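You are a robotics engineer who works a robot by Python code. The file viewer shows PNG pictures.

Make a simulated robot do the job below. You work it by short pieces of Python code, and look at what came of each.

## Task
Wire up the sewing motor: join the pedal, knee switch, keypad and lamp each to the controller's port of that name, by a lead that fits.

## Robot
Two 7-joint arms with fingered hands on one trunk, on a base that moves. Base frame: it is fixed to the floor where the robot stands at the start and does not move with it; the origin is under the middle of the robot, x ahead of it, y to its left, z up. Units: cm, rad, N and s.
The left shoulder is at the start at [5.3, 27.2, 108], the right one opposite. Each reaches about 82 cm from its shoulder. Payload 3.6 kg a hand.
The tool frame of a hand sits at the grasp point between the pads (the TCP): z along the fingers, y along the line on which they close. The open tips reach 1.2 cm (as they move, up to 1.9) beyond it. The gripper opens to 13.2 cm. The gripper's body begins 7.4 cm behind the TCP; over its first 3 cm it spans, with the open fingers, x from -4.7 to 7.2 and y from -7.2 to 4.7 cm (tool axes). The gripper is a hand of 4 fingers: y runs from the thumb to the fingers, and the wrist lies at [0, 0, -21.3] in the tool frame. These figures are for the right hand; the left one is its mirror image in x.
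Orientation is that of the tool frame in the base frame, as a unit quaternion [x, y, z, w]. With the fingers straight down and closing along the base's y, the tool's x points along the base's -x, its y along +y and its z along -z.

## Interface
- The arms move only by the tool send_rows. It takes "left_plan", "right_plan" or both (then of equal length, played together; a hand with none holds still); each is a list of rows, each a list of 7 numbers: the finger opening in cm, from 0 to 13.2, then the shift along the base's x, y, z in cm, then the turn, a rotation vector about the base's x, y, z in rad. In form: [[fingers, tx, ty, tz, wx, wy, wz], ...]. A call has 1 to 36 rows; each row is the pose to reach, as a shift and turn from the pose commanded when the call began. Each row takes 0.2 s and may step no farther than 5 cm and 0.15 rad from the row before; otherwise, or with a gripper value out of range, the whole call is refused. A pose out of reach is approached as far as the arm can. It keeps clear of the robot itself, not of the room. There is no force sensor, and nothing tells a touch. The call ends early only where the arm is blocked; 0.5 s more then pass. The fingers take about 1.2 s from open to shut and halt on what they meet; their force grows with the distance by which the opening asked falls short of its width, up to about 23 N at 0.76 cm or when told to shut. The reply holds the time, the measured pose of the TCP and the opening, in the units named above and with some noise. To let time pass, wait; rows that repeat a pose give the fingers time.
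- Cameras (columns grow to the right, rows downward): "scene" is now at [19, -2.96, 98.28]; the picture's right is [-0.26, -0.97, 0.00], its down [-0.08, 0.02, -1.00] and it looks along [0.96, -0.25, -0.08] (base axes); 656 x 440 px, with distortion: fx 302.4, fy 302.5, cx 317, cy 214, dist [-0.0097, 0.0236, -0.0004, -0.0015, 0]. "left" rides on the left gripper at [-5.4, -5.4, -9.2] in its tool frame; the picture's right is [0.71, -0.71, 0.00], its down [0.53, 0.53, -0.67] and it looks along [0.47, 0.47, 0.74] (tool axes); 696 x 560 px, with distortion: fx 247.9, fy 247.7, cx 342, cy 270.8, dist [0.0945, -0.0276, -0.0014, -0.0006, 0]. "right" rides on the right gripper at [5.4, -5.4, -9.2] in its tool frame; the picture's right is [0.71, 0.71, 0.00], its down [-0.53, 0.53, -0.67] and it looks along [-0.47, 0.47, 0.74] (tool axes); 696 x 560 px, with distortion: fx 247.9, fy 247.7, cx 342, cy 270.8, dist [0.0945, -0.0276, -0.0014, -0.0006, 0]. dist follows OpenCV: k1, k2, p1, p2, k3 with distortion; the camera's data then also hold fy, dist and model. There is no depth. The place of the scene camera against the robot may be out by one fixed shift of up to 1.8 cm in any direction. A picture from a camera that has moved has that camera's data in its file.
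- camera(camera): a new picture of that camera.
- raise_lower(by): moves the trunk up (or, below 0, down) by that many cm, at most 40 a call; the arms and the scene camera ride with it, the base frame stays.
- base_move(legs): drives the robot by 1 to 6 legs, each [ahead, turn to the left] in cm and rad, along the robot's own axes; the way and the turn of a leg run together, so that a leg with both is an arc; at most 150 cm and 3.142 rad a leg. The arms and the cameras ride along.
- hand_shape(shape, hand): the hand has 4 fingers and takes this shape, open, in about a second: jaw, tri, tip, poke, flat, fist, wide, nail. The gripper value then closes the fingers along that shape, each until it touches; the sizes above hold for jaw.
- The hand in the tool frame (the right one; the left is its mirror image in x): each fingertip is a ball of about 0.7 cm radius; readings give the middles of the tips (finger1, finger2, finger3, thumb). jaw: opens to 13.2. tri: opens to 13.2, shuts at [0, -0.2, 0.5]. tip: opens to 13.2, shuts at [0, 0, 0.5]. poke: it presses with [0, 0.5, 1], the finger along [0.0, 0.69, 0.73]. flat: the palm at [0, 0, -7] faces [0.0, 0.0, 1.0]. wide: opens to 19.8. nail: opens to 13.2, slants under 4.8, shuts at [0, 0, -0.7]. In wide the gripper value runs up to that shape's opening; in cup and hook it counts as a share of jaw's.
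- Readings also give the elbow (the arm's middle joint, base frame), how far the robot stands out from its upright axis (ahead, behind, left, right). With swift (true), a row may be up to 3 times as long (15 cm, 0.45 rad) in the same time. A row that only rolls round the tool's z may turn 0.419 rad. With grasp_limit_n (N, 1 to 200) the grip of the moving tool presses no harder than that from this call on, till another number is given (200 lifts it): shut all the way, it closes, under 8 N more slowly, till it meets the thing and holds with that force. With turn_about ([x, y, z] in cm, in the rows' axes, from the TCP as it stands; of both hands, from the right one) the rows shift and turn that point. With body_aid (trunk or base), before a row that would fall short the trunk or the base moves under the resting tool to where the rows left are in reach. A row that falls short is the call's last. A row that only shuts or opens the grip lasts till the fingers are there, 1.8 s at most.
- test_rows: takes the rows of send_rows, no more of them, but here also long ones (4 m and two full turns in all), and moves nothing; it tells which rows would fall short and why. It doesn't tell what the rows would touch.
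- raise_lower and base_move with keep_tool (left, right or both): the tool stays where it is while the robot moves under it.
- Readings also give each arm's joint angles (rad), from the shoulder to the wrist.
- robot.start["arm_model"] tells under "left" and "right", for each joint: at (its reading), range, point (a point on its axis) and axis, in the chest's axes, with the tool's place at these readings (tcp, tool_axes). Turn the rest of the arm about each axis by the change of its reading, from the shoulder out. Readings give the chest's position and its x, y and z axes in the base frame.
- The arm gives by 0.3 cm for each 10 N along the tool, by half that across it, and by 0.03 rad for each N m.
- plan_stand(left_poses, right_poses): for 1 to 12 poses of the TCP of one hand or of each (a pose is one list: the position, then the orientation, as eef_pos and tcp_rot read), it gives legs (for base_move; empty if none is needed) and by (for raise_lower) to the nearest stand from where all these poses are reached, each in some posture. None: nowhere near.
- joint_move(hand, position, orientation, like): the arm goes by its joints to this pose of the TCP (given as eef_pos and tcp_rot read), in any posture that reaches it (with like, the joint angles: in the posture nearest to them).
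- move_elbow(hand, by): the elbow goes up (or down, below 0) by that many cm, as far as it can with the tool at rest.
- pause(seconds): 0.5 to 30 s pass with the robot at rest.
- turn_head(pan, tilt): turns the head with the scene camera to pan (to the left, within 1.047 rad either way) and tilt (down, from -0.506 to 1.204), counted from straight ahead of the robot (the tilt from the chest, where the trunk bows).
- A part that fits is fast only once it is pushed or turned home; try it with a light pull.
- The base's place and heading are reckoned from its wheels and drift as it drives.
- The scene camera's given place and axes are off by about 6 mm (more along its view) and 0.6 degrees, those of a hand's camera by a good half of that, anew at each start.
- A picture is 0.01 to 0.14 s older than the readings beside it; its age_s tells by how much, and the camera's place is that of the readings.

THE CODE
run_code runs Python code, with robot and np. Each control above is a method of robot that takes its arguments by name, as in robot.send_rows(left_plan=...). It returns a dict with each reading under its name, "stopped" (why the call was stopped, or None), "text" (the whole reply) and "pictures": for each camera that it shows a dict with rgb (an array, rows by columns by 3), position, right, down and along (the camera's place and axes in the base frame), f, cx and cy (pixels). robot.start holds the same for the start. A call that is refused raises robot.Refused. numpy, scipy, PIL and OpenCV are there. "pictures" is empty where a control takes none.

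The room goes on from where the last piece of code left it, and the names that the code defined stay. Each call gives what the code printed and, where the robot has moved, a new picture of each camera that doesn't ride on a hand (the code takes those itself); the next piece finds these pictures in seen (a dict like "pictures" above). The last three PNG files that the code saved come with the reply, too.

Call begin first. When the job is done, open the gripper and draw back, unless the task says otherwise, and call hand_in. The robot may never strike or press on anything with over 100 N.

Request:
begin()

```text
The code runs in /workdir/runs/start0.
time: 0.0
left_eef_pos: [41.91, -0.75, 120.7]
left_tcp_rot: [0.001, 1.0, 0.0, 0.001]
left_finger_gap: 13.19
left_shape: jaw
left_fingertips: [[-7.29, 0.02, 0.47], [0.07, 7.3, 0.5], [7.33, 0.02, 0.52], [-0.01, -7.34, 0.5]]
left_joint angles: [2.374, 0.403, -1.299, 0.826, -0.983, 2.011, -0.471]
left_elbow: [27.93, 20.69, 128.42]
right_eef_pos: [28.44, -21.1, 119.66]
right_tcp_rot: [0.0, 1.0, 0.001, 0.0]
right_finger_gap: 13.21
right_shape: jaw
right_fingertips: [[7.23, 0.04, 0.49], [0.01, 7.28, 0.48], [-7.18, 0.05, 0.58], [0.01, -7.37, 0.48]]
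right_joint angles: [2.25, 1.229, -1.08, 1.84, 2.449, -2.011, -0.171]
right_elbow: [22.23, -45.24, 126.8]
trunk travel left (down, up): [-32.5, 35.1]
robot x, y, heading: [0.1, -0.02, -0.005]
stands out: [50.0, 25.5, 34.1, 52.3]
chest position: [1.72, -0.11, 104.83]
chest axes: [[0.9969, 0.0, -0.0787], [0.0, 1.0, 0.0], [0.0787, 0.0, 0.9969]]
head pan, tilt: [-0.258, 0.082]
at 0 s; pictures: scene
```

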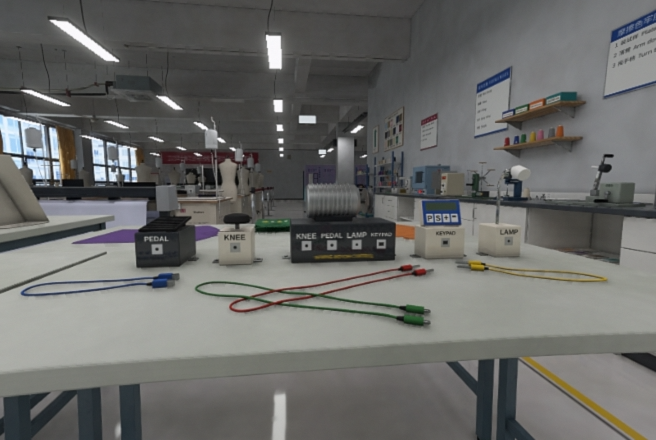

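```python
import json, cv2
from PIL import Image
print(robot.start.keys())
for k,v in robot.start.items():
    if k not in ('pictures','text'): print(k, v)
p=robot.start['pictures']['scene']
print({k:v for k,v in p.items() if k!='rgb'})
im=Image.fromarray(p['rgb']).crop((0,160,656,360)).resize((1968,600),Image.LANCZOS); im.save('s0.png')
for c in ('left','right'):
    r=robot.camera(camera=c)
    q=r['pictures'][c]
    print({k:v for k,v in q.items() if k!='rgb'})
    Image.fromarray(q['rgb']).save(c+'.png')
```

```text
dict_keys(['stopped', 'text', 'time', 'left_eef_pos', 'left_tcp_rot', 'left_finger_gap', 'left_shape', 'left_fingertips', 'left_joint angles', 'left_elbow', 'right_eef_pos', 'right_tcp_rot', 'right_finger_gap', 'right_shape', 'right_fingertips', 'right_joint angles', 'right_elbow', 'trunk travel left (down, up)', 'robot x, y, heading', 'stands out', 'chest position', 'chest axes', 'head pan, tilt', 'pictures', 'arm_model'])
stopped None
time 0.0
left_eef_pos [41.91, -0.75, 120.7]
left_tcp_rot [0.001, 1.0, 0.0, 0.001]
left_finger_gap 13.19
left_shape jaw
left_fingertips [[-7.29, 0.02, 0.47], [0.07, 7.3, 0.5], [7.33, 0.02, 0.52], [-0.01, -7.34, 0.5]]
left_joint angles [2.374, 0.403, -1.299, 0.826, -0.983, 2.011, -0.471]
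left_elbow [27.93, 20.69, 128.42]
right_eef_pos [28.44, -21.1, 119.66]
right_tcp_rot [0.0, 1.0, 0.001, 0.0]
right_finger_gap 13.21
right_shape jaw
right_fingertips [[7.23, 0.04, 0.49], [0.01, 7.28, 0.48], [-7.18, 0.05, 0.58], [0.01, -7.37, 0.48]]
right_joint angles [2.25, 1.229, -1.08, 1.84, 2.449, -2.011, -0.171]
right_elbow [22.23, -45.24, 126.8]
trunk travel left (down, up) [-32.5, 35.1]
robot x, y, heading [0.1, -0.02, -0.005]
stands out [50.0, 25.5, 34.1, 52.3]
chest position [1.72, -0.11, 104.83]
chest axes [[0.9969, 0.0, -0.0787], [0.0, 1.0, 0.0], [0.0787, 0.0, 0.9969]]
head pan, tilt [-0.258, 0.082]
arm_model {'left': {'at': [2.37382, 0.40282, -1.29783, 0.82624, -0.98279, 2.01114, -0.47054], 'range': [[-1.15192, 2.96706], [-0.40143, 2.56563], [-2.56563, 2.56563], [0.03491, 2.51327], [-2.86234, 2.86234], [-2.00713, 2.00713], [-3.00197, 3.00197]], 'point': [[1.9, 21.46, 0.14], [3.29, 27.24, 3.45], [9.76, 26.18, 10.14], [24.47, 20.81, 25.64], [29.66, 15.1, 31.46], [37.01, -0.68, 40.42], [37.45, -0.68, 34.93]], 'axis': [[0.0002, -0.9554, -0.2955], [-0.72, -0.2052, 0.663], [-0.6903, 0.1134, -0.7146], [0.7126, -0.0645, -0.6986], [-0.3756, 0.806, -0.4576], [0.8883, 0.4538, 0.0701], [-0.0788, 0.0004, 0.9969]], 'slides': [False, False, False, False, False, False, False], 'tcp': [38.69, -0.69, 19.19], 'tool_axes': [[-0.9969, -0.0005, -0.0788], [-0.0005, 1.0, -0.0004], [0.0788, -0.0004, -0.9969]]}, 'right': {'at': [2.24955, 1.22906, -1.07984, 1.8401, 2.44905, -2.01114, -0.17139], 'range': [[-1.15192, 2.96706], [-0.40143, 2.56563], [-2.56563, 2.56563], [0.03491, 2.51327], [-2.86234, 2.86234], [-2.00713, 2.00713], [-3.00197, 3.00197]], 'point': [[1.9, -21.45, 0.15], [3.46, -27.29, 3.27], [7.82, -33.41, 8.85], [18.72, -45.53, 23.68], [21.33, -38.58, 29.87], [23.69, -21.13, 38.44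], [24.13, -21.13, 32.95]], 'axis': [[-0.0003, -0.9553, 0.2956], [0.6284, -0.23, -0.7431], [0.4654, -0.6543, 0.5961], [-0.8481, -0.1369, 0.5119], [0.1204, 0.8911, 0.4376], [0.9822, -0.171, 0.0781], [0.0794, 0.0005, -0.9968]], 'slides': [False, False, False, False, False, False, False], 'tcp': [25.38, -21.12, 17.21], 'tool_axes': [[-0.9968, 0.0005, -0.0794], [0.0005, 1.0, 0.0005], [0.0794, 0.0005, -0.9968]]}}
{'position': array([19.  , -2.96, 98.28]), 'right': array([-2.558e-01, -9.667e-01,  2.000e-04]), 'down': array([-0.0807,  0.0212, -0.9965]), 'along': array([ 0.9634, -0.2549, -0.0835]), 'f': 302.4, 'cx': 317.0, 'cy': 214.0, 'fy': 302.5, 'dist': array([-0.0097,  0.0236, -0.0004, -0.0015,  0.    ]), 'model': 'radial', 'age_s': 0.034}
{'position': array([ 47.45,  -6.  , 129.79]), 'right': array([-7.063e-01, -7.080e-01, -2.000e-04]), 'down': array([-0.5258,  0.5245,  0.6697]), 'along': array([-0.474 ,  0.4731, -0.7427]), 'f': 247.9, 'cx': 342.0, 'cy': 270.8, 'fy': 247.7, 'dist': array([ 0.0945, -0.0276, -0.0014, -0.0006,  0.    ]), 'model': 'radial', 'age_s': 0.05}
{'position': array([ 23.01, -26.54, 128.85]), 'right': array([-7.067e-01,  7.075e-01,  5.000e-04]), 'down': array([0.5271, 0.526 , 0.6675]), 'along': array([ 0.472 ,  0.472 , -0.7447]), 'f': 247.9, 'cx': 342.0, 'cy': 270.8, 'fy': 247.7, 'dist': array([ 0.0945, -0.0276, -0.0014, -0.0006,  0.    ]), 'model': 'radial', 'age_s': 0.047}
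at 0 s; pictures: s0.png, left.png, right.png
```

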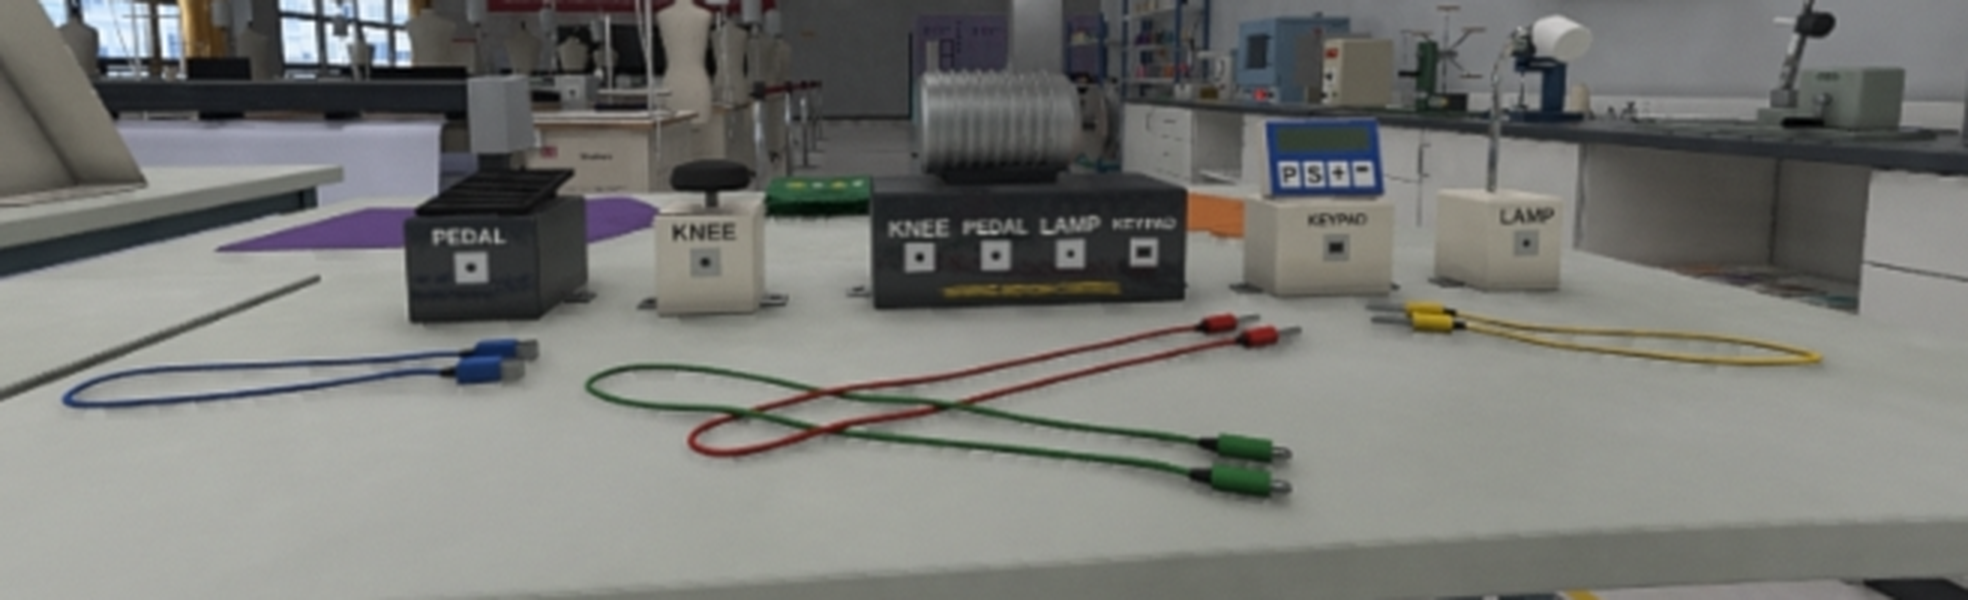

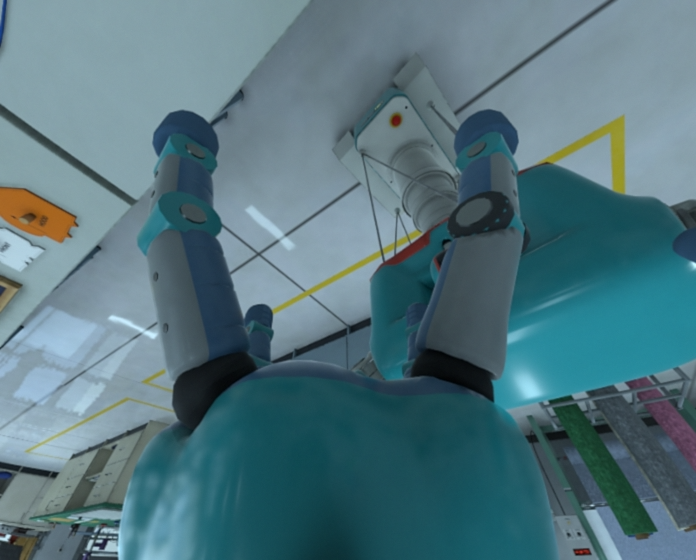

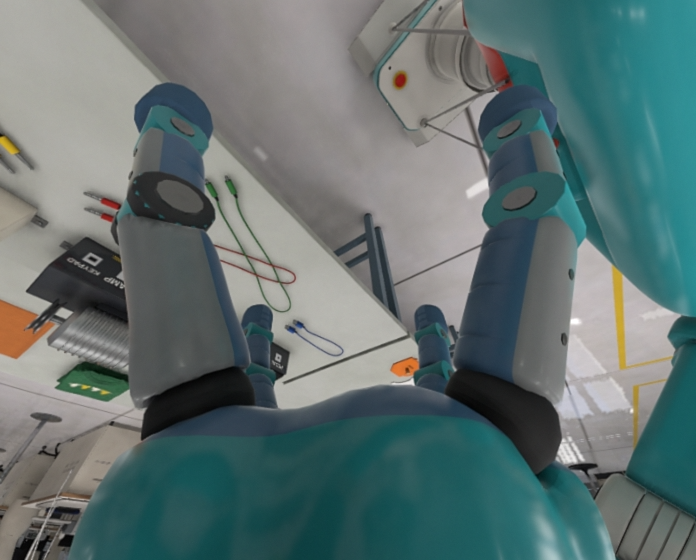

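```python
from scipy.spatial.transform import Rotation as Rot
np.set_printoptions(precision=2, suppress=True, linewidth=160)
def K_(p): return np.array([[p['f'],0,p['cx']],[0,p.get('fy',p['f']),p['cy']],[0,0,1.]])
def Rc(p):
    M=np.array([p['right'],p['down'],p['along']],float).T
    U,_,Vt=np.linalg.svd(M); return U@Vt
def ray(p,u,v):
    n=cv2.undistortPointsIter(np.array([[[u,v]]],float),K_(p),np.array(p['dist'],float),None,None,(cv2.TERM_CRITERIA_COUNT|cv2.TERM_CRITERIA_EPS,50,1e-9))[0,0]
    d=Rc(p)@np.array([n[0],n[1],1.]); return np.array(p['position'],float), d/np.linalg.norm(d)
def proj(p,X):
    X=np.atleast_2d(np.array(X,float)); Y=(X-np.array(p['position']))@Rc(p)
    uv,_=cv2.projectPoints(Y,np.zeros(3),np.zeros(3),K_(p),np.array(p['dist'],float)); return uv[:,0,:].squeeze()
def onz(p,u,v,z):
    o,d=ray(p,u,v); return o+d*(z-o[2])/d[2]
def onplane(p,u,v,P0,n):
    o,d=ray(p,u,v); return o+d*np.dot(np.array(P0)-o,n)/np.dot(d,n)
def tri(obs):
    A=np.zeros((3,3));b=np.zeros(3)
    for p,u,v in obs:
        o,d=ray(p,u,v); M=np.eye(3)-np.outer(d,d); A+=M;b+=M@o
    X=np.linalg.solve(A,b)
    return X,[np.round(proj(p,X)-[u,v],1) for p,u,v in obs]
def crop(p,box,s,name,grid=0):
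    im=Image.fromarray(p['rgb']).crop(box); im=im.resize((im.width*s,im.height*s),Image.BICUBIC)
    if grid:
        from PIL import ImageDraw
        d=ImageDraw.Draw(im)
        for x in range((box[0]//grid+1)*grid,box[2],grid):
            X=(x-box[0]+.5)*s; d.line([(X,0),(X,8)],fill=(255,255,0)); d.text((X+2,8),str(x),fill=(255,255,0))
        for y in range((box[1]//grid+1)*grid,box[3],grid):
            Y=(y-box[1]+.5)*s; d.line([(0,Y),(8,Y)],fill=(255,255,0)); d.text((10,Y-4),str(y),fill=(255,255,0))
    im.save(name); return im
def cam(c):
    r=robot.camera(camera=c); global last; last=r; return r['pictures'][c]
def show(r):
    print({k:r[k] for k in r if k in('stopped','time','left_eef_pos','left_tcp_rot','right_eef_pos','right_tcp_rot','left_finger_gap','right_finger_gap','robot x, y, heading','trunk travel left (down, up)')})
S0=robot.start['pictures']['scene']
r=robot.raise_lower(by=30); show(r)
r=robot.turn_head(pan=-0.258,tilt=0.55); print(r['text'])
S1=cam('scene')
crop(S1,(0,80,656,380),3,'s1.png',50)
```

```text
{'stopped': None, 'time': 4.2, 'left_eef_pos': [42.01, -0.71, 150.68], 'left_tcp_rot': [0.001, 1.0, 0.0, 0.0], 'left_finger_gap': 13.19, 'right_eef_pos': [28.43, -21.05, 149.76], 'right_tcp_rot': [0.001, 1.0, 0.001, -0.001], 'right_finger_gap': 13.21, 'trunk travel left (down, up)': [-62.5, 5.1], 'robot x, y, heading': [0.1, -0.02, -0.005]}
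time: 5.5
left_eef_pos: [42.0, -0.73, 150.73]
left_tcp_rot: [0.001, 1.0, 0.0, 0.0]
left_finger_gap: 13.19
left_shape: jaw
left_fingertips: [[-7.29, 0.02, 0.47], [0.07, 7.3, 0.5], [7.33, 0.02, 0.52], [-0.01, -7.34, 0.5]]
left_joint angles: [2.314, 0.342, -1.363, 0.707, -0.963, 2.009, -0.569]
left_elbow: [26.01, 19.17, 158.65]
right_eef_pos: [28.43, -21.05, 149.81]
right_tcp_rot: [0.0, 1.0, 0.001, -0.001]
right_finger_gap: 13.21
right_shape: jaw
right_fingertips: [[7.23, 0.04, 0.49], [0.01, 7.28, 0.48], [-7.18, 0.05, 0.58], [0.01, -7.37, 0.48]]
right_joint angles: [2.152, 1.197, -1.093, 1.801, 2.409, -2.009, -0.222]
right_elbow: [20.87, -45.21, 156.7]
trunk travel left (down, up): [-62.5, 5.1]
robot x, y, heading: [0.1, -0.02, -0.005]
stands out: [50.0, 25.5, 34.4, 52.0]
chest position: [0.16, -0.04, 134.81]
chest axes: [[1.0, 0.0, -0.0015], [0.0, 1.0, 0.0], [0.0015, 0.0, 1.0]]
head pan, tilt: [-0.258, 0.548]
at 6 s; pictures: scene, s1.png
```

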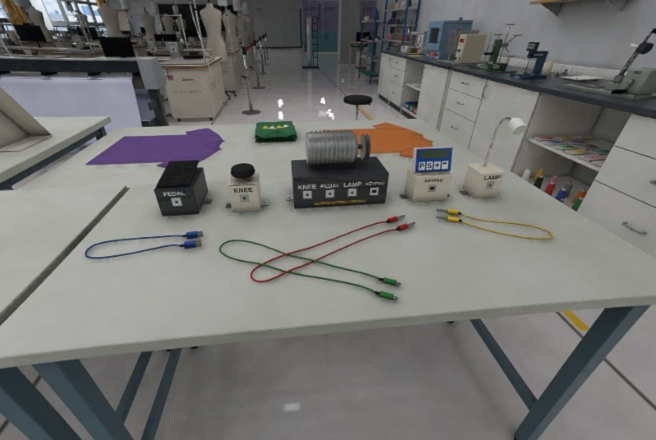

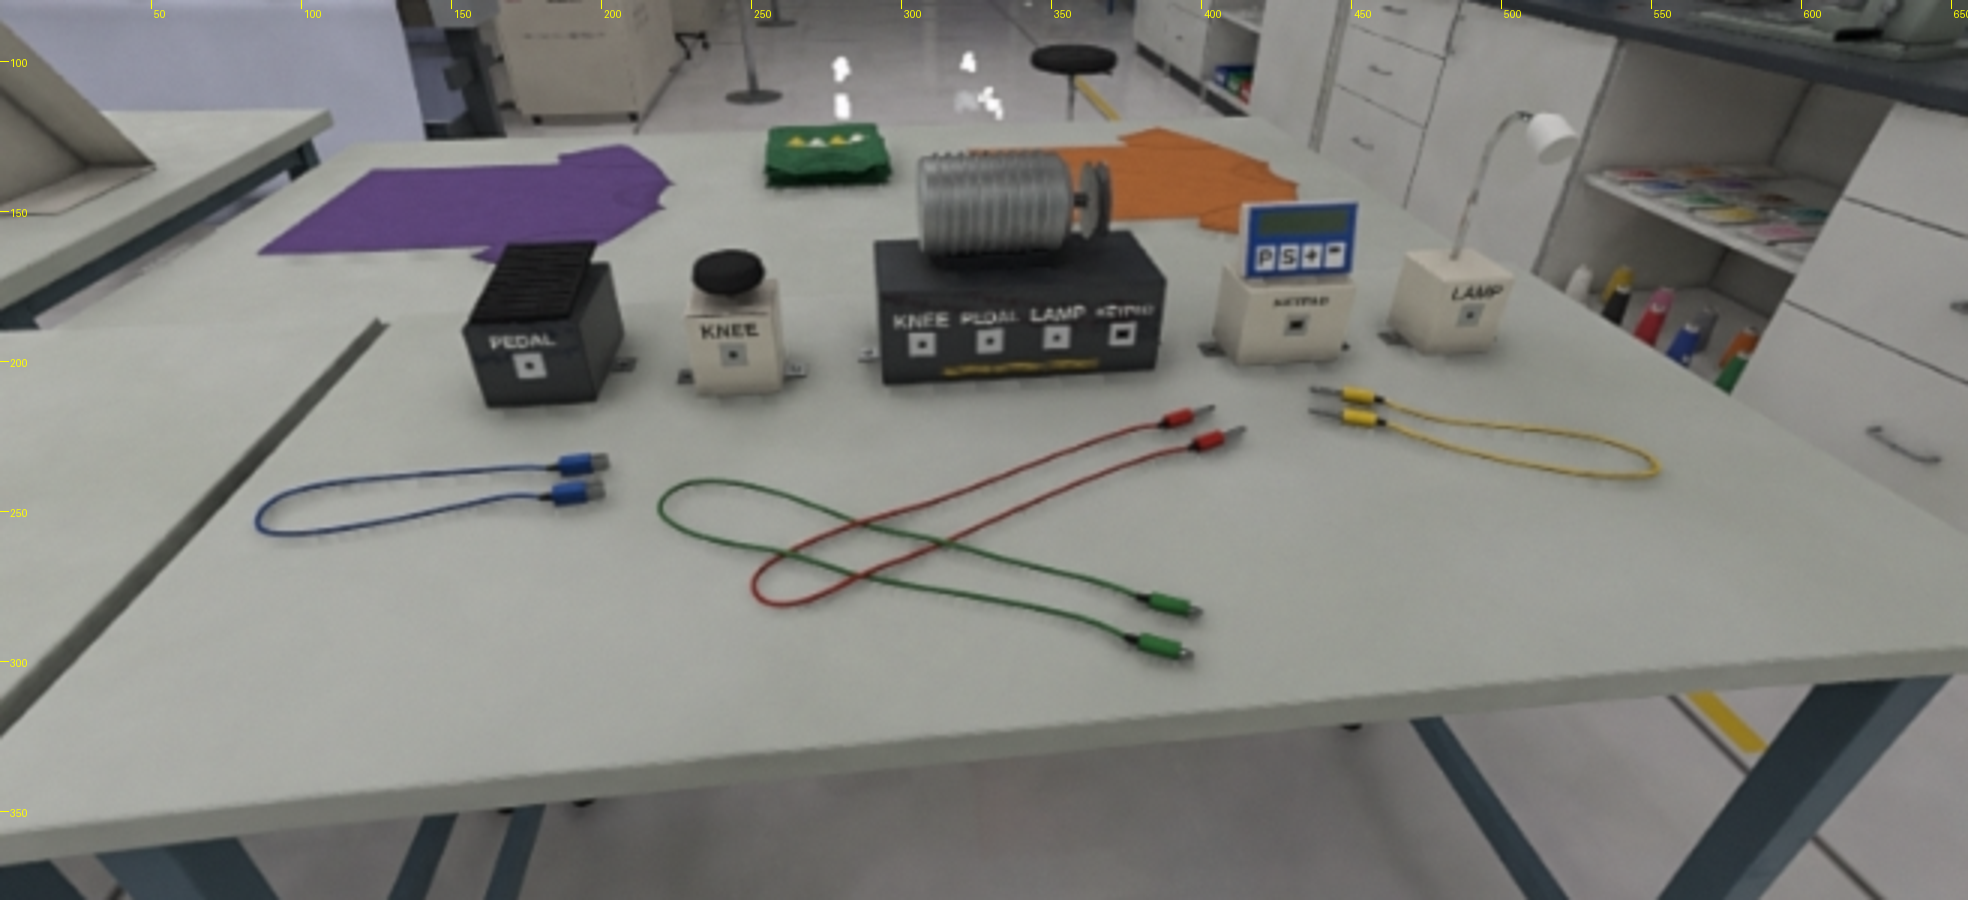

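```python
def a0(x,y): return ((x+.5)/3-.5,(y+.5)/3-.5+160)
def a1(x,y): return ((x+.5)/3-.5,(y+.5)/3-.5+80)
pts={'pedal':((470,267),(529,365)),'knee':((705,262),(733,354)),'cK':((920,257),(922,344)),'cP':((995,255),(990,341)),'cL':((1070,253),(1057,337)),'cKP':((1144,251),(1122,333)),'keypad':((1336,247),(1297,324)),'lamp':((1526,243),(1470,315)),
'blue1':((497,350),(576,464)),'blue2':((480,370),(570,493)),'g1':((1245,448),(1168,604)),'g2':((1240,480),(1160,646)),'r1':((1220,323),(1179,418)),'r2':((1260,335),(1209,440)),'y1':((1425,309),(1358,395)),'y2':((1433,322),(1359,417)),
'cBL':((873,307),(883,384)),'cBR':((1186,298),(1155,368)),'pBL':((411,322),(487,407)),'pBR':((541,318),(594,401))}
W={}
for k,(u,v) in pts.items():
    X,e=tri([(S0,*a0(*u)),(S1,*a1(*v))]); W[k]=X; print(k,X,e)
print(S1['position'])
```

```text
pedal [95.94 15.41 84.32] [array([ 0.1, -0. ]), array([-0.,  0.])]
knee [93.45 -2.2  84.3 ] [array([-0.,  0.]), array([ 0., -0.])]
cK [ 90.85 -19.22  84.37] [array([-0.1,  0. ]), array([ 0.1, -0. ])]
cP [ 89.69 -25.37  84.45] [array([0.1, 0. ]), array([-0.1, -0. ])]
cL [ 88.82 -31.66  84.47] [array([0.1, 0. ]), array([-0.1, -0. ])]
cKP [ 87.94 -37.92  84.5 ] [array([-0.2, -0. ]), array([0.2, 0. ])]
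keypad [ 85.46 -54.99  84.48] [array([0., 0.]), array([-0., -0.])]
lamp [ 82.79 -72.54  84.5 ] [array([-0.1, -0. ]), array([0.1, 0. ])]
blue1 [84.49 11.28 80.68] [array([-0.,  0.]), array([ 0., -0.])]
blue2 [80.82 11.48 80.45] [array([ 0.1, -0. ]), array([-0.1,  0. ])]
g1 [ 57.8  -28.36  80.28] [array([-0.4, -0.1]), array([0.3, 0.1])]
g2 [ 54.55 -26.11  80.27] [array([0.1, 0. ]), array([-0.1, -0. ])]
r1 [ 78.35 -39.47  80.65] [array([-0.1, -0. ]), array([0., 0.])]
r2 [ 74.4  -40.26  80.73] [array([-0.1, -0. ]), array([0.1, 0. ])]
y1 [ 77.46 -57.08  80.81] [array([-0.3, -0. ]), array([0.3, 0.1])]
y2 [ 74.29 -54.92  80.72] [array([-0.3, -0. ]), array([0.2, 0.1])]
cBL [ 91.53 -15.46  80.26] [array([ 0.1, -0. ]), array([-0.1,  0. ])]
cBR [ 87.69 -41.78  80.3 ] [array([-0.4, -0. ]), array([0.3, 0. ])]
pBL [97.15 20.06 79.97] [array([-0.2,  0. ]), array([ 0.2, -0. ])]
pBR [95.75 10.61 79.99] [array([-0.7,  0.1]), array([ 0.6, -0.1])]
[ 18.25  -2.83 123.47]
at 6 s; pictures: none, as the robot has not moved
```

```python
for u,v in [(0,358),(328,325),(655,295)]:
    print('edge',onz(S1,u,v,80.0))
G={'left':13.2,'right':13.2}
def rd():
    global last
    last=robot.pause(seconds=0.5); return last
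def pose(h,r=None):
    r=r or last
    return np.array(r[h+'_eef_pos'],float), Rot.from_quat(r[h+'_tcp_rot'])
def send(h,rows,**kw):
    global last
    rows=[[float(x) for x in w] for w in rows]
    last=robot.send_rows(**{h+'_plan':rows},**kw); G[h]=rows[-1][0]
    if last['stopped']: print('STOPPED',last['stopped'])
    return last
def grip(h,g,n=1,**kw): return send(h,[[g,0,0,0,0,0,0]]*n,**kw)
def shape(h,s):
    global last
    last=robot.hand_shape(shape=s,hand=h); G[h]=min(last[h+'_finger_gap'],13.2); return last
for s in ('tri','tip','nail','poke','jaw'):
    r=shape('right',s); print(s,'open',r['right_finger_gap'],r['right_fingertips'])
    for g in (6,3,1.5,0):
        r=grip('right',g); print('   ',g,r['right_finger_gap'],r['right_fingertips'])
print(r['time'])
```

```text
edge [58.57 36.39 80.  ]
edge [ 51.03 -13.48  80.  ]
edge [ 42.28 -75.27  80.  ]
tri open 13.21 [[7.23, 0.04, 0.49], [0.01, 7.28, 0.48], [-7.18, 0.05, 0.58], [0.01, -7.37, 0.48]]
    6 5.97 [[3.58, 0.01, 0.46], [0.06, 3.63, 0.45], [-3.57, 0.04, 0.51], [-0.04, -3.63, 0.43]]
    3 3.1 [[2.16, -0.01, 0.48], [0.0, 2.05, 0.42], [-2.06, 0.02, 0.56], [0.03, -2.11, 0.51]]
    1.5 1.57 [[1.02, -0.01, 0.3], [-0.05, 0.96, 0.23], [-1.01, -0.02, 0.27], [-0.06, -1.06, 0.31]]
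    0 0.04 [[0.61, 0.0, 0.52], [-0.05, 0.5, 0.46], [-0.64, 0.01, 0.53], [0.07, -0.52, 0.48]]
tip open 12.5 [[8.93, 0.0, -0.46], [0.01, 6.93, 0.73], [-8.89, 0.12, -0.41], [-0.02, -6.88, 0.74]]
    6 6.07 [[9.35, 0.04, -0.6], [-0.02, 3.59, 0.52], [-9.31, -0.02, -0.48], [0.0, -3.73, 0.48]]
    3 2.92 [[9.25, -0.02, -0.45], [0.0, 2.09, 0.49], [-9.2, -0.03, -0.53], [0.03, -2.13, 0.5]]
    1.5 1.24 [[9.63, -0.07, -0.85], [-0.03, 1.17, 0.41], [-9.56, -0.01, -0.81], [-0.08, -1.35, 0.56]]
    0 0.01 [[9.42, 0.02, -0.71], [0.02, 0.45, 0.52], [-9.39, -0.05, -0.68], [-0.04, -0.28, 0.5]]
nail open 12.51 [[9.62, 0.03, -1.02], [-0.04, 6.83, 0.8], [-9.57, 0.04, -1.03], [0.0, -6.93, 0.57]]
    6 6.01 [[9.75, 0.05, -0.99], [0.01, 3.7, -0.07], [-9.73, -0.06, -1.02], [-0.09, -3.67, -0.05]]
    3 3.07 [[9.57, 0.01, -0.93], [0.05, 2.08, -0.59], [-9.59, 0.02, -0.85], [0.02, -2.22, -0.62]]
    1.5 1.44 [[9.47, -0.03, -0.87], [0.05, 1.17, -0.77], [-9.48, -0.06, -0.88], [0.0, -1.26, -0.84]]
    0 0.01 [[9.06, 0.03, -0.45], [0.08, 0.4, -0.62], [-9.04, -0.02, -0.51], [-0.01, -0.47, -0.77]]
poke open 0.01 [[1.66, 0.03, -2.39], [-0.01, 1.73, -2.59], [-1.72, -0.01, -2.36], [-0.05, 0.37, 0.29]]
    6 0.01 [[1.93, -0.02, -2.72], [0.03, 2.0, -2.66], [-1.89, 0.01, -2.74], [-0.05, 0.05, 0.54]]
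    3 0.01 [[1.93, -0.02, -2.72], [0.03, 2.0, -2.66], [-1.89, 0.01, -2.74], [-0.05, 0.05, 0.54]]
    1.5 0.01 [[1.93, -0.02, -2.72], [0.03, 2.0, -2.66], [-1.89, 0.01, -2.74], [-0.05, 0.05, 0.54]]
    0 0.01 [[1.93, -0.02, -2.72], [0.03, 2.0, -2.66], [-1.89, 0.01, -2.74], [-0.05, 0.05, 0.54]]
jaw open 12.98 [[6.81, 0.03, 0.61], [-0.02, 6.96, 0.64], [-6.92, 0.0, 0.62], [0.0, -6.97, 0.64]]
    6 5.98 [[3.59, -0.03, 0.47], [-0.04, 3.69, 0.54], [-3.67, 0.07, 0.49], [-0.1, -3.65, 0.53]]
    3 2.63 [[1.54, 0.02, 0.28], [0.02, 1.48, 0.3], [-1.5, -0.04, 0.34], [-0.03, -1.81, 0.35]]
    1.5 1.46 [[1.33, -0.02, 0.58], [-0.03, 1.34, 0.52], [-1.27, -0.11, 0.52], [-0.06, -1.28, 0.5]]
    0 0.0 [[0.56, 0.08, 0.56], [0.0, 0.59, 0.54], [-0.62, 0.09, 0.63], [-0.07, -0.51, 0.67]]
50.3
at 50 s; pictures: scene
```

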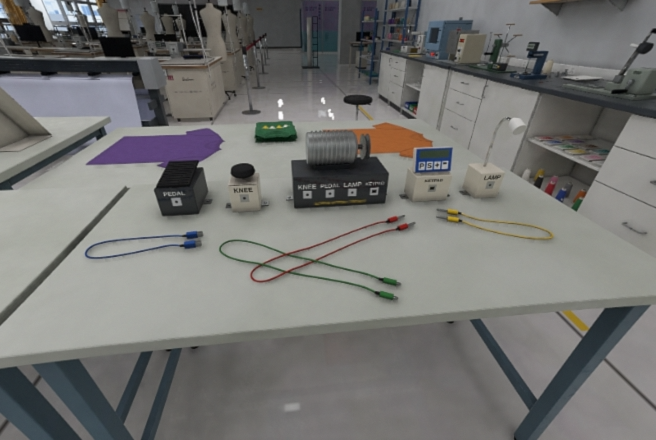

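```python
def rows_to(h,P,R,g=None,step=3.0,astep=0.12,r=None):
    p0,R0=pose(h,r); g=G[h] if g is None else g
    d=np.array(P,float)-p0; w=(R*R0.inv()).as_rotvec()
    n=int(max(1,np.ceil(np.linalg.norm(d)/step),np.ceil(np.linalg.norm(w)/astep)))
    return [[g,*(d*(i+1)/n),*(w*(i+1)/n)] for i in range(n)]
def goto(h,P,R=None,g=None,step=3.0,astep=0.12,quiet=False,**kw):
    if R is None: R=pose(h)[1]
    for it in range(4):
        rows=rows_to(h,P,R,g,step,astep)
        r=send(h,rows[:36],**kw)
        if len(rows)<=36 or r['stopped']: break
    p,Rm=pose(h)
    if not quiet: print(h,'at',p,'err',p-np.array(P),'rot err',np.round((Rm*R.inv()).as_rotvec(),3),'gap',last[h+'_finger_gap'])
    return r
DOWN=Rot.from_quat([0,1,0,0])
def Rz(a): return Rot.from_rotvec([0,0,a])
rd()
r=goto('right',[40,-16,122],DOWN*Rot.identity(),g=2.6)
print(r['text'])
robot.turn_head(pan=-0.55,tilt=-0.05)
A=cam('scene'); crop(A,(150,20,500,320),3,'a.png',50)
B=cam('right'); Image.fromarray(B['rgb']).save('b.png')
```

```text
right at [ 40.11 -16.12 121.82] err [ 0.11 -0.12 -0.18] rot err [0. 0. 0.] gap 2.68
time: 53.4
left_eef_pos: [41.89, -0.61, 150.56]
left_tcp_rot: [0.001, 1.0, 0.0, 0.0]
left_finger_gap: 13.19
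left_shape: jaw
left_fingertips: [[-7.29, 0.02, 0.47], [0.07, 7.3, 0.5], [7.33, 0.02, 0.52], [-0.01, -7.34, 0.5]]
left_joint angles: [2.316, 0.34, -1.363, 0.702, -0.963, 2.012, -0.571]
left_elbow: [26.22, 19.43, 158.35]
right_eef_pos: [40.11, -16.12, 121.82]
right_tcp_rot: [0.0, 1.0, 0.001, -0.001]
right_finger_gap: 2.68
right_shape: jaw
right_fingertips: [[1.98, 0.02, 0.51], [0.0, 1.93, 0.49], [-1.95, -0.03, 0.48], [0.03, -2.0, 0.56]]
right_joint angles: [1.702, 0.979, -1.415, 1.96, 1.836, -1.459, -0.262]
right_elbow: [29.8, -42.98, 145.57]
right joints allow a turn about the tool's z of: [3.316, -2.793]
trunk travel left (down, up): [-62.5, 5.1]
robot x, y, heading: [0.1, -0.02, -0.005]
stands out: [50.0, 25.5, 34.4, 49.6]
chest position: [0.19, -0.04, 134.76]
chest axes: [[1.0, 0.0, -0.0017], [0.0, 1.0, 0.0001], [0.0017, -0.0001, 1.0]]
head pan, tilt: [-0.258, 0.548]
at 55 s; pictures: scene, a.png, b.png
```

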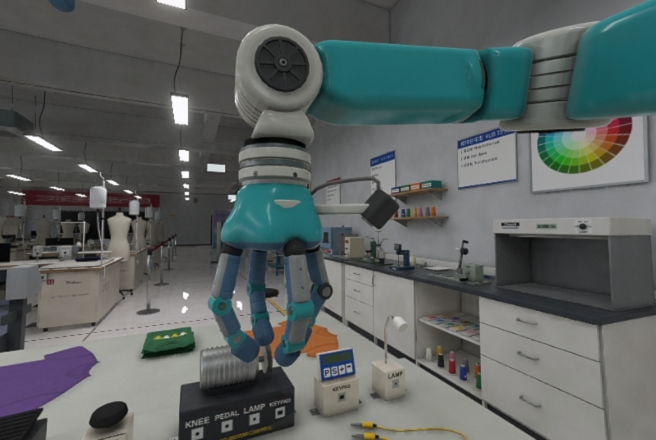

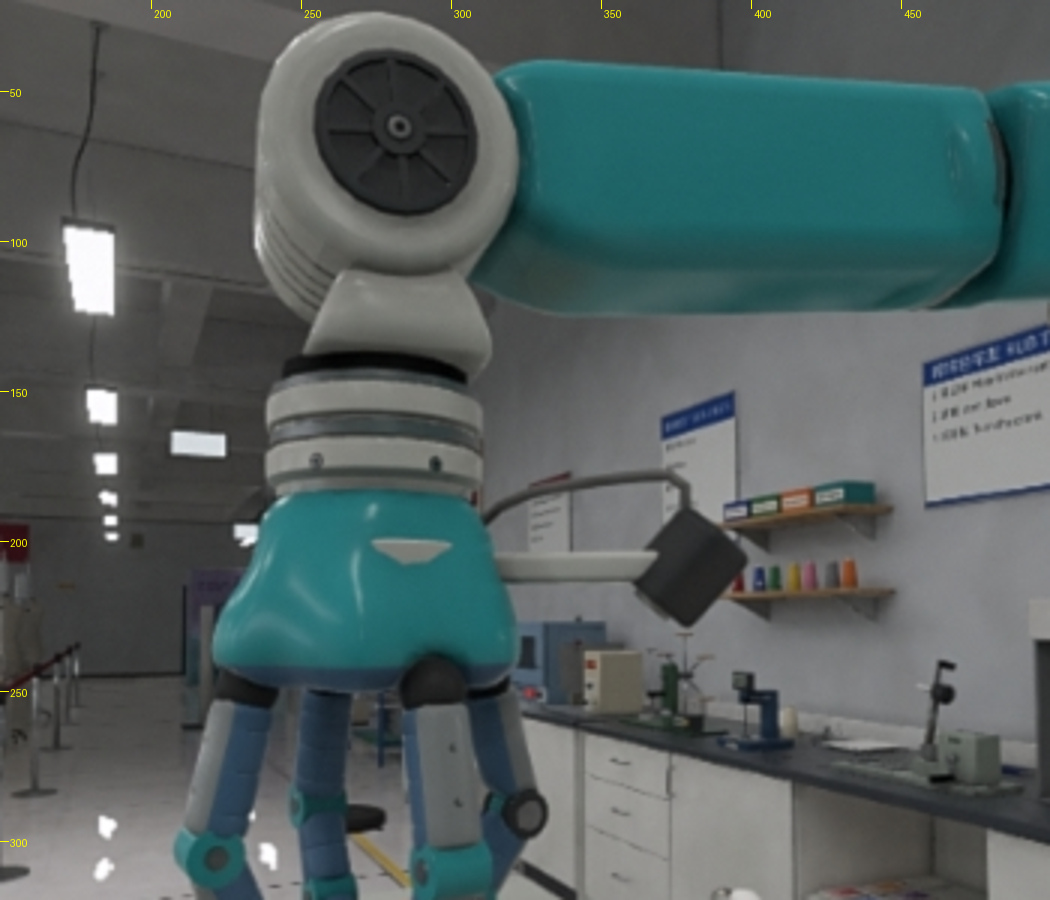

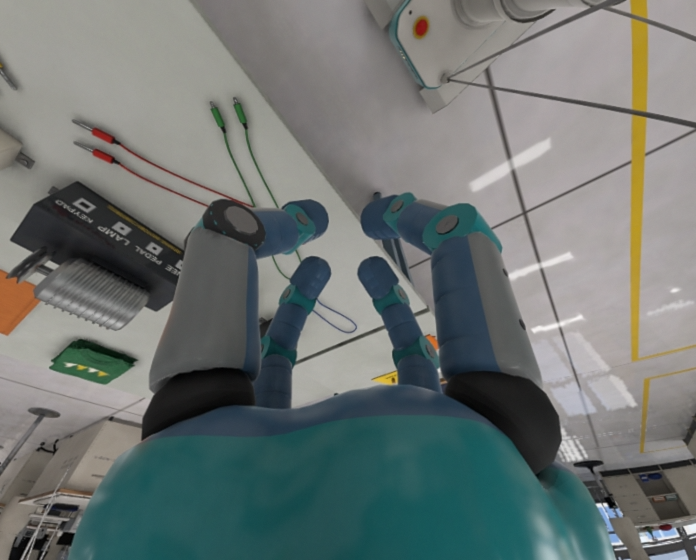

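```python
r=goto('right',[40,-16,124],Rz(-0.55)*DOWN,g=2.6)
A=cam('scene'); crop(A,(200,190,380,350),6,'a.png',10)
p,R=pose('right')
print(A['position'], proj(A,p+R.apply(np.array(last['right_fingertips']))))
A1=A;pA=(p,R)
r=goto('right',[40,-16,124],Rz(-0.55+np.pi/4)*DOWN,g=2.6)
A=cam('scene'); crop(A,(200,190,380,350),6,'b.png',10)
pB=pose('right');A2=A
```

```text
Traceback (most recent call last):
  File "code6", line 2, in <module>
    r=goto('right',[40,-16,124],Rz(-0.55)*DOWN,g=2.6)
  File "code5", line 10, in goto
    rows=rows_to(h,P,R,g,step,astep)
  File "code5", line 3, in rows_to
    p0,R0=pose(h,r); g=G[h] if g is None else g
          ~~~~^^^^^
  File "code4", line 10, in pose
    return np.array(r[h+'_eef_pos'],float), Rot.from_quat(r[h+'_tcp_rot'])
                    ~^^^^^^^^^^^^^^
KeyError: 'right_eef_pos'
at 55 s; pictures: none, as the robot has not moved
```

```python
def cam(c):
    return robot.camera(camera=c)['pictures'][c]
rd()
r=goto('right',[40,-16,124],Rz(-0.55)*DOWN,g=2.6)
A=cam('scene'); crop(A,(190,190,370,350),6,'a.png',10)
p,R=pose('right')
print(A['position'], proj(A,p+R.apply(np.array(last['right_fingertips']))))
A1=A;pA=(p,R)
r=goto('right',[40,-16,124],Rz(-0.55+np.pi/4)*DOWN,g=2.6)
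A=cam('scene'); crop(A,(190,190,370,350),6,'b.png',10)
pB=pose('right');A2=A
```

```text
right at [ 39.89 -15.82 124.16] err [-0.11  0.18  0.16] rot err [-0.01 -0.   -0.  ] gap 2.68
[ 17.2   -5.87 130.29] [[270.98 319.45]
 [250.93 311.76]
 [278.57 305.25]
 [300.02 312.54]]
right at [ 40.09 -15.98 123.97] err [ 0.09  0.02 -0.03] rot err [0. 0. 0.] gap 2.68
at 58 s; pictures: scene, a.png, b.png
```

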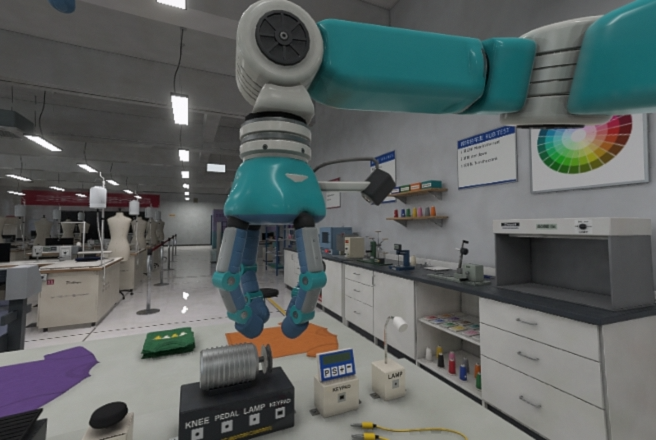

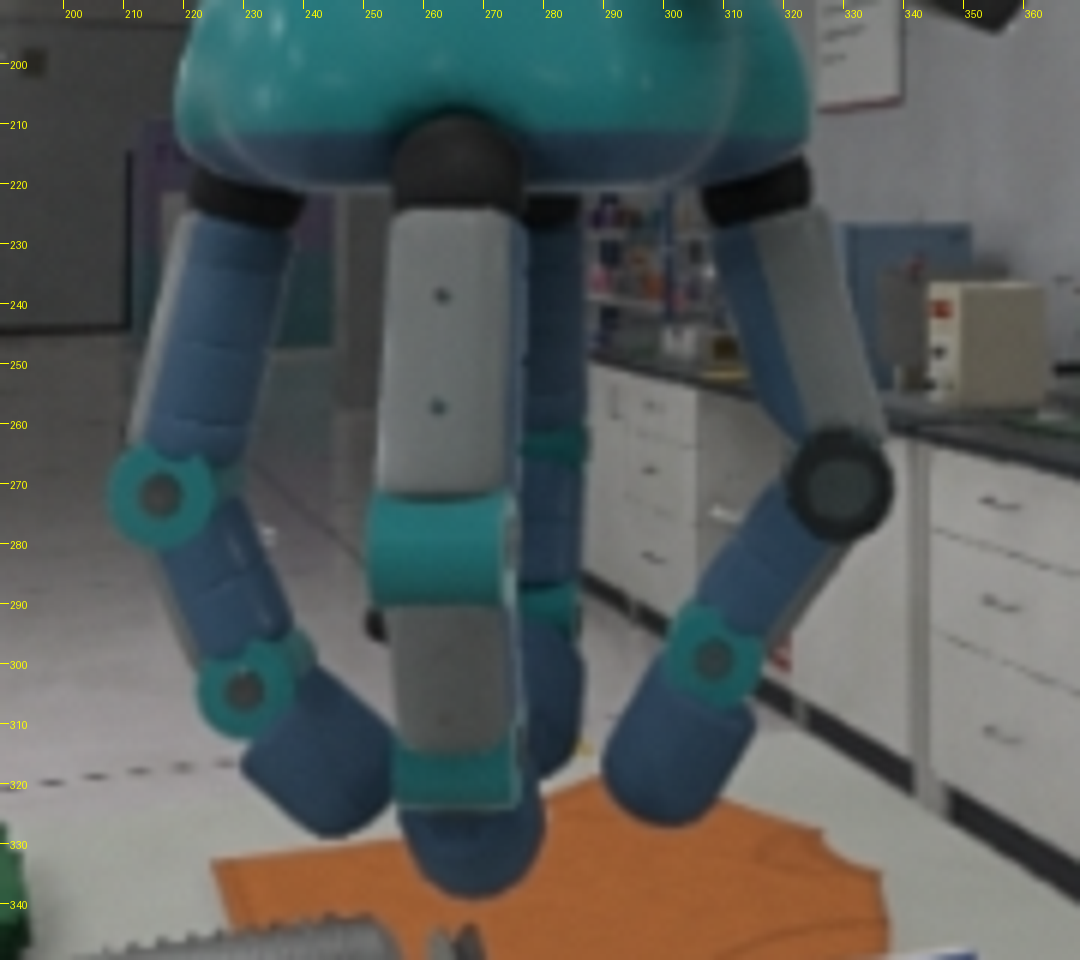

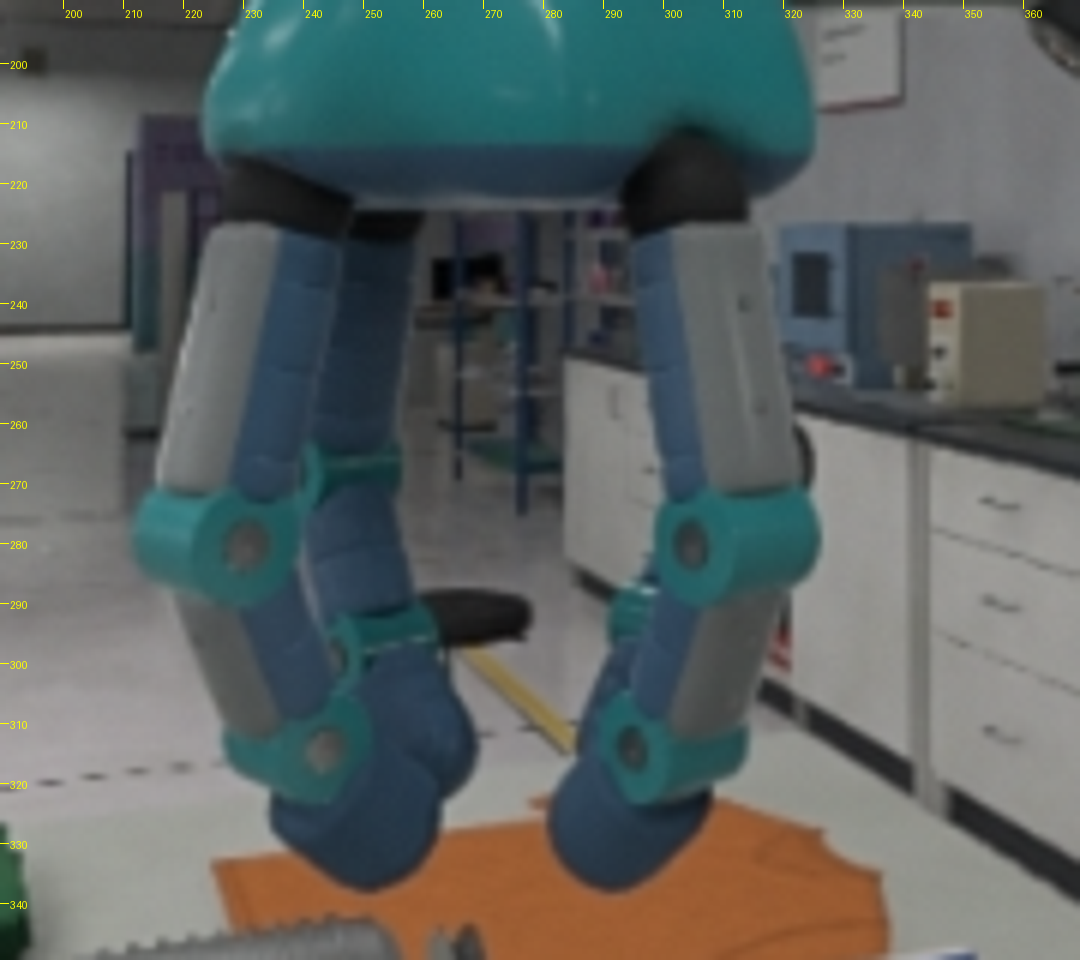

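```python
AM=robot.start['arm_model']
def fk(h,q,r=None):
    r=r or last; m=AM[h]
    Rt=np.eye(3); t=np.zeros(3); pts=[]
    for i in range(7):
        a=np.array(m['axis'][i]);a=a/np.linalg.norm(a);p=np.array(m['point'][i])
        pts.append(Rt@p+t)
        Ri=Rot.from_rotvec(a*(q[i]-m['at'][i])).as_matrix()
        t=Rt@(p-Ri@p)+t; Rt=Rt@Ri
    P=Rt@np.array(m['tcp'])+t; Rm=Rt@np.array(m['tool_axes']).T
    C=np.array(r['chest axes']).T; c=np.array(r['chest position'])
    return C@P+c, Rot.from_matrix(C@Rm), np.array(pts)@C.T+c
for h in('left','right'):
    P,R,pts=fk(h,last[h+'_joint angles']); print(P,last[h+'_eef_pos'],R.as_quat(),last[h+'_tcp_rot']); print(pts)
def Rw(h,az,al,k=0):
    # az: heading of the plug, al: tilt from vertical, k: roll of camera from top (rad)
    z=np.array([np.cos(az)*np.sin(al),np.sin(az)*np.sin(al),-np.cos(al)]); d=np.array([np.cos(az)*np.cos(al),np.sin(az)*np.cos(al),np.sin(al)])
    c=np.array([1 if h=='right' else -1,-1,0])/np.sqrt(2); zt=np.array([0,0,1.])
    M=np.array([d,np.cross(z,d),z]).T@np.array([c,np.cross(zt,c),zt])
    return Rot.from_matrix(M)*Rz(k)
for k,(u,v) in {'lamphead':((1563,37),(1550,138)),'kpTL':((1266,120),(1247,205)),'kpTR':((1379,119),(1357,203)),'kpBL':((1270,196),(1246,279)),'ctrlTL':((872,193),(878,290)),'motor top':((1000,72),(995,155)),'knob':((712,170),(728,268)),'pedalTL':((406,218),(464,326))}.items():
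    print(k,*tri([(S0,*a0(*u)),(S1,*a1(*v))]))
def plen(pl):
    X=np.array([onz(S1,*a1(*p),80.4) for p in pl]); return np.linalg.norm(np.diff(X,axis=0),axis=1).sum()
print('blue',plen([(555,466),(450,472),(320,485),(270,505),(258,522),(290,534),(380,522),(470,503),(548,496)]))
print('green',plen([(1145,598),(1070,575),(945,543),(860,521),(780,493),(710,481),(672,490),(660,508),(690,533),(790,555),(870,577),(1050,610),(1135,640)]))
print('red',plen([(1163,424),(1100,440),(950,497),(860,523),(785,555),(753,585),(780,604),(860,577),(945,543),(1100,473),(1195,446)]))
print('yellow',plen([(1380,400),(1450,420),(1550,430),(1620,445),(1660,467),(1620,477),(1530,465),(1450,443),(1380,422)]))
```

```text
[ 41.94  -0.72 150.8 ] [41.9, -0.65, 150.53] [-0.  1. -0. -0.] [0.001, 1.0, 0.0, 0.0]
[[  2.09  21.41 134.96]
 [  3.57  27.21 138.19]
 [ 10.47  25.72 144.34]
 [ 26.23  19.35 158.36]
 [ 32.38  14.23 163.78]
 [ 41.96  -0.68 172.1 ]
 [ 41.96  -0.69 166.59]]
[ 39.93 -16.18 124.13] [40.09, -15.98, 123.97] [-0.12  0.99  0.   -0.  ] [-0.119, 0.993, 0.001, -0.001]
[[  2.09 -21.5  134.96]
 [  4.08 -27.63 137.14]
 [ 11.24 -33.01 139.85]
 [ 29.67 -43.21 146.32]
 [ 34.81 -35.03 146.61]
 [ 40.   -16.19 145.43]
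 [ 39.99 -16.19 139.92]]
lamphead [ 79.99 -71.94 102.46] [array([-0.8,  0. ]), array([0.8, 0.1])]
kpTL [ 89.41 -50.1   95.39] [array([-0.8, -0. ]), array([0.8, 0.1])]
kpTR [ 87.14 -60.11  95.47] [array([-0.6, -0. ]), array([0.6, 0.1])]
kpBL [ 87.61 -49.85  88.83] [array([0.3, 0. ]), array([-0.3, -0. ])]
ctrlTL [ 92.26 -15.55  89.61] [array([-0.,  0.]), array([ 0., -0.])]
motor top [ 96.75 -27.82  99.62] [array([-0.6, -0. ]), array([0.5, 0. ])]
knob [96.34 -2.85 91.43] [array([-0.2,  0. ]), array([ 0.2, -0. ])]
pedalTL [97.12 19.95 88.17] [array([ 0.3, -0. ]), array([-0.2,  0. ])]
blue 44.41697191456453
green 77.38452028959472
red 78.70942674138477
yellow 44.994891059656055
at 58 s; pictures: none, as the robot has not moved
```

```python
from scipy.optimize import least_squares
def ik(h,P,R,q0,r=None,wn=0.02):
    rg=np.array(AM[h]['range']); mid=rg.mean(1); half=(rg[:,1]-rg[:,0])/2
    def f(q):
        p,Rm,_=fk(h,q,r); return np.r_[p-P,30*(Rm*R.inv()).as_rotvec(),wn*((q-mid)/half)**3*5,wn*0.3*(q-q0)]
    s=least_squares(f,np.clip(q0,rg[:,0]+1e-3,rg[:,1]-1e-3),bounds=(rg[:,0],rg[:,1]),max_nfev=100)
    e=np.linalg.norm(f(s.x)[:6]); mg=np.minimum(s.x-rg[:,0],rg[:,1]-s.x)
    return s.x,e,mg.min(),fk(h,s.x,r)[2][3]
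fake={'chest axes':np.eye(3),'chest position':[0.5,0,118]}
rng=np.random.default_rng(0)
def sols(h,P,R,r=None,n=12):
    rg=np.array(AM[h]['range']); out=[]
    for i in range(n):
        q,e,m,el=ik(h,np.array(P,float),R,rng.uniform(rg[:,0],rg[:,1]),r)
        if e<0.1 and not any(np.abs(q-o[0]).max()<0.4 for o in out): out.append((q,m,el))
    return sorted(out,key=lambda o:-o[1])
al=np.radians(40)
for h,P,az in [('right',[62,-5,84.5],0),('right',[62,-44,84.5],0),('right',[57,-29,81],1.2),('left',[62,5,84.5],0),('left',[62,44,84.5],0),('left',[57,38,81],-1.5),('left',[33,-3,81],-2.0),('left',[55,-13,81],-0.9)]:
    print(h,P,az)
    for q,m,el in sols(h,P,Rw(h,az,al),fake)[:4]: print('   ',q,round(m,2),el)
L=cam('left'); Image.fromarray(L['rgb']).save('a.png')
```

```text
right [62, -5, 84.5] 0
    [ 1.42  0.32 -1.74  1.19  0.8  -0.94 -2.33] 0.68 [ 35.21 -27.07 114.19]
    [ 1.51  0.29 -1.9   1.19 -2.25  0.85  0.91] 0.61 [ 35.48 -25.65 116.53]
    [ 0.7  -0.2  -0.23  1.17 -0.28 -1.23  2.88] 0.12 [ 23.36 -18.87  96.03]
    [ 0.69 -0.25 -0.16  1.17  2.8   1.21 -0.31] 0.06 [ 22.75 -17.72  96.01]
right [62, -44, 84.5] 0
    [ 0.9   1.12 -1.22  1.35 -2.18  0.59 -0.04] 0.68 [ 22.83 -52.07 111.93]
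    [ 1.47  1.05 -2.23  1.35  0.7  -0.2  -2.33] 0.34 [ 28.51 -47.66 121.61]
    [ 1.33 -0.1   1.97  1.35  2.57  1.06 -2.15] 0.3 [ 32.99 -20.83 108.99]
    [ 1.01 -0.14  1.42  1.35 -0.33 -1.21  1.33] 0.26 [ 29.29 -22.18 101.35]
right [57, -29, 81] 1.2
    [ 0.78  0.84 -0.88  1.08 -1.29  0.97 -1.98] 1.02 [ 24.72 -47.14 105.23]
    [ 0.68  0.74 -0.6   1.07  1.61 -1.11  1.19] 0.89 [ 23.76 -45.65 102.13]
    [ 1.26 -0.07  1.92  1.08 -0.69 -1.63  0.19] 0.34 [ 32.63 -22.65 107.13]
    [ 1.47  0.78 -2.45  1.07 -2.62 -0.68  0.27] 0.11 [ 32.55 -41.43 118.72]
left [62, 5, 84.5] 0
    [ 1.46  0.31 -1.8   1.19 -2.3   0.9   0.86] 0.56 [ 35.37  26.53 115.19]
    [ 0.69 -0.25 -0.16  1.17  2.8   1.21 -0.31] 0.06 [22.78 17.76 96.  ]
left [62, 44, 84.5] 0
    [ 0.92  1.12 -1.26  1.35 -2.18  0.57 -0.02] 0.69 [ 23.03  52.06 112.37]
    [ 0.63  0.08  0.7   1.34  0.06 -1.28  1.82] 0.48 [23.67 30.2  94.53]
    [ 0.51  0.77 -0.32  1.33  0.7  -0.98  2.6 ] 0.4 [ 19.62  47.74 100.04]
    [ 1.47  1.05 -2.23  1.35  0.69 -0.2  -2.32] 0.33 [ 28.56  47.62 121.66]
left [57, 38, 81] -1.5
left [33, -3, 81] -2.0
    [ 1.    0.51 -1.39  1.66 -1.53  0.85 -1.67] 0.85 [ 30.58  36.29 104.47]
    [ 1.1   0.52 -1.52  1.66  1.71 -0.73  1.46] 0.85 [ 32.05  35.82 107.19]
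    [ 0.62  0.32 -0.89  1.65  1.25 -1.32  1.4 ] 0.69 [23.21 33.75 94.73]
    [ 1.78  0.21 -2.41  1.64 -2.29 -0.38 -0.22] 0.16 [ 35.04  21.72 123.26]
left [55, -13, 81] -0.9
    [ 1.3   0.06 -1.61  0.92 -2.    0.5  -0.31] 0.46 [ 32.92  20.45 109.01]
    [ 0.93 -0.07 -0.84  0.91  0.64 -0.85  2.4 ] 0.33 [ 27.88  19.67 100.4 ]
at 58 s; pictures: a.png
```

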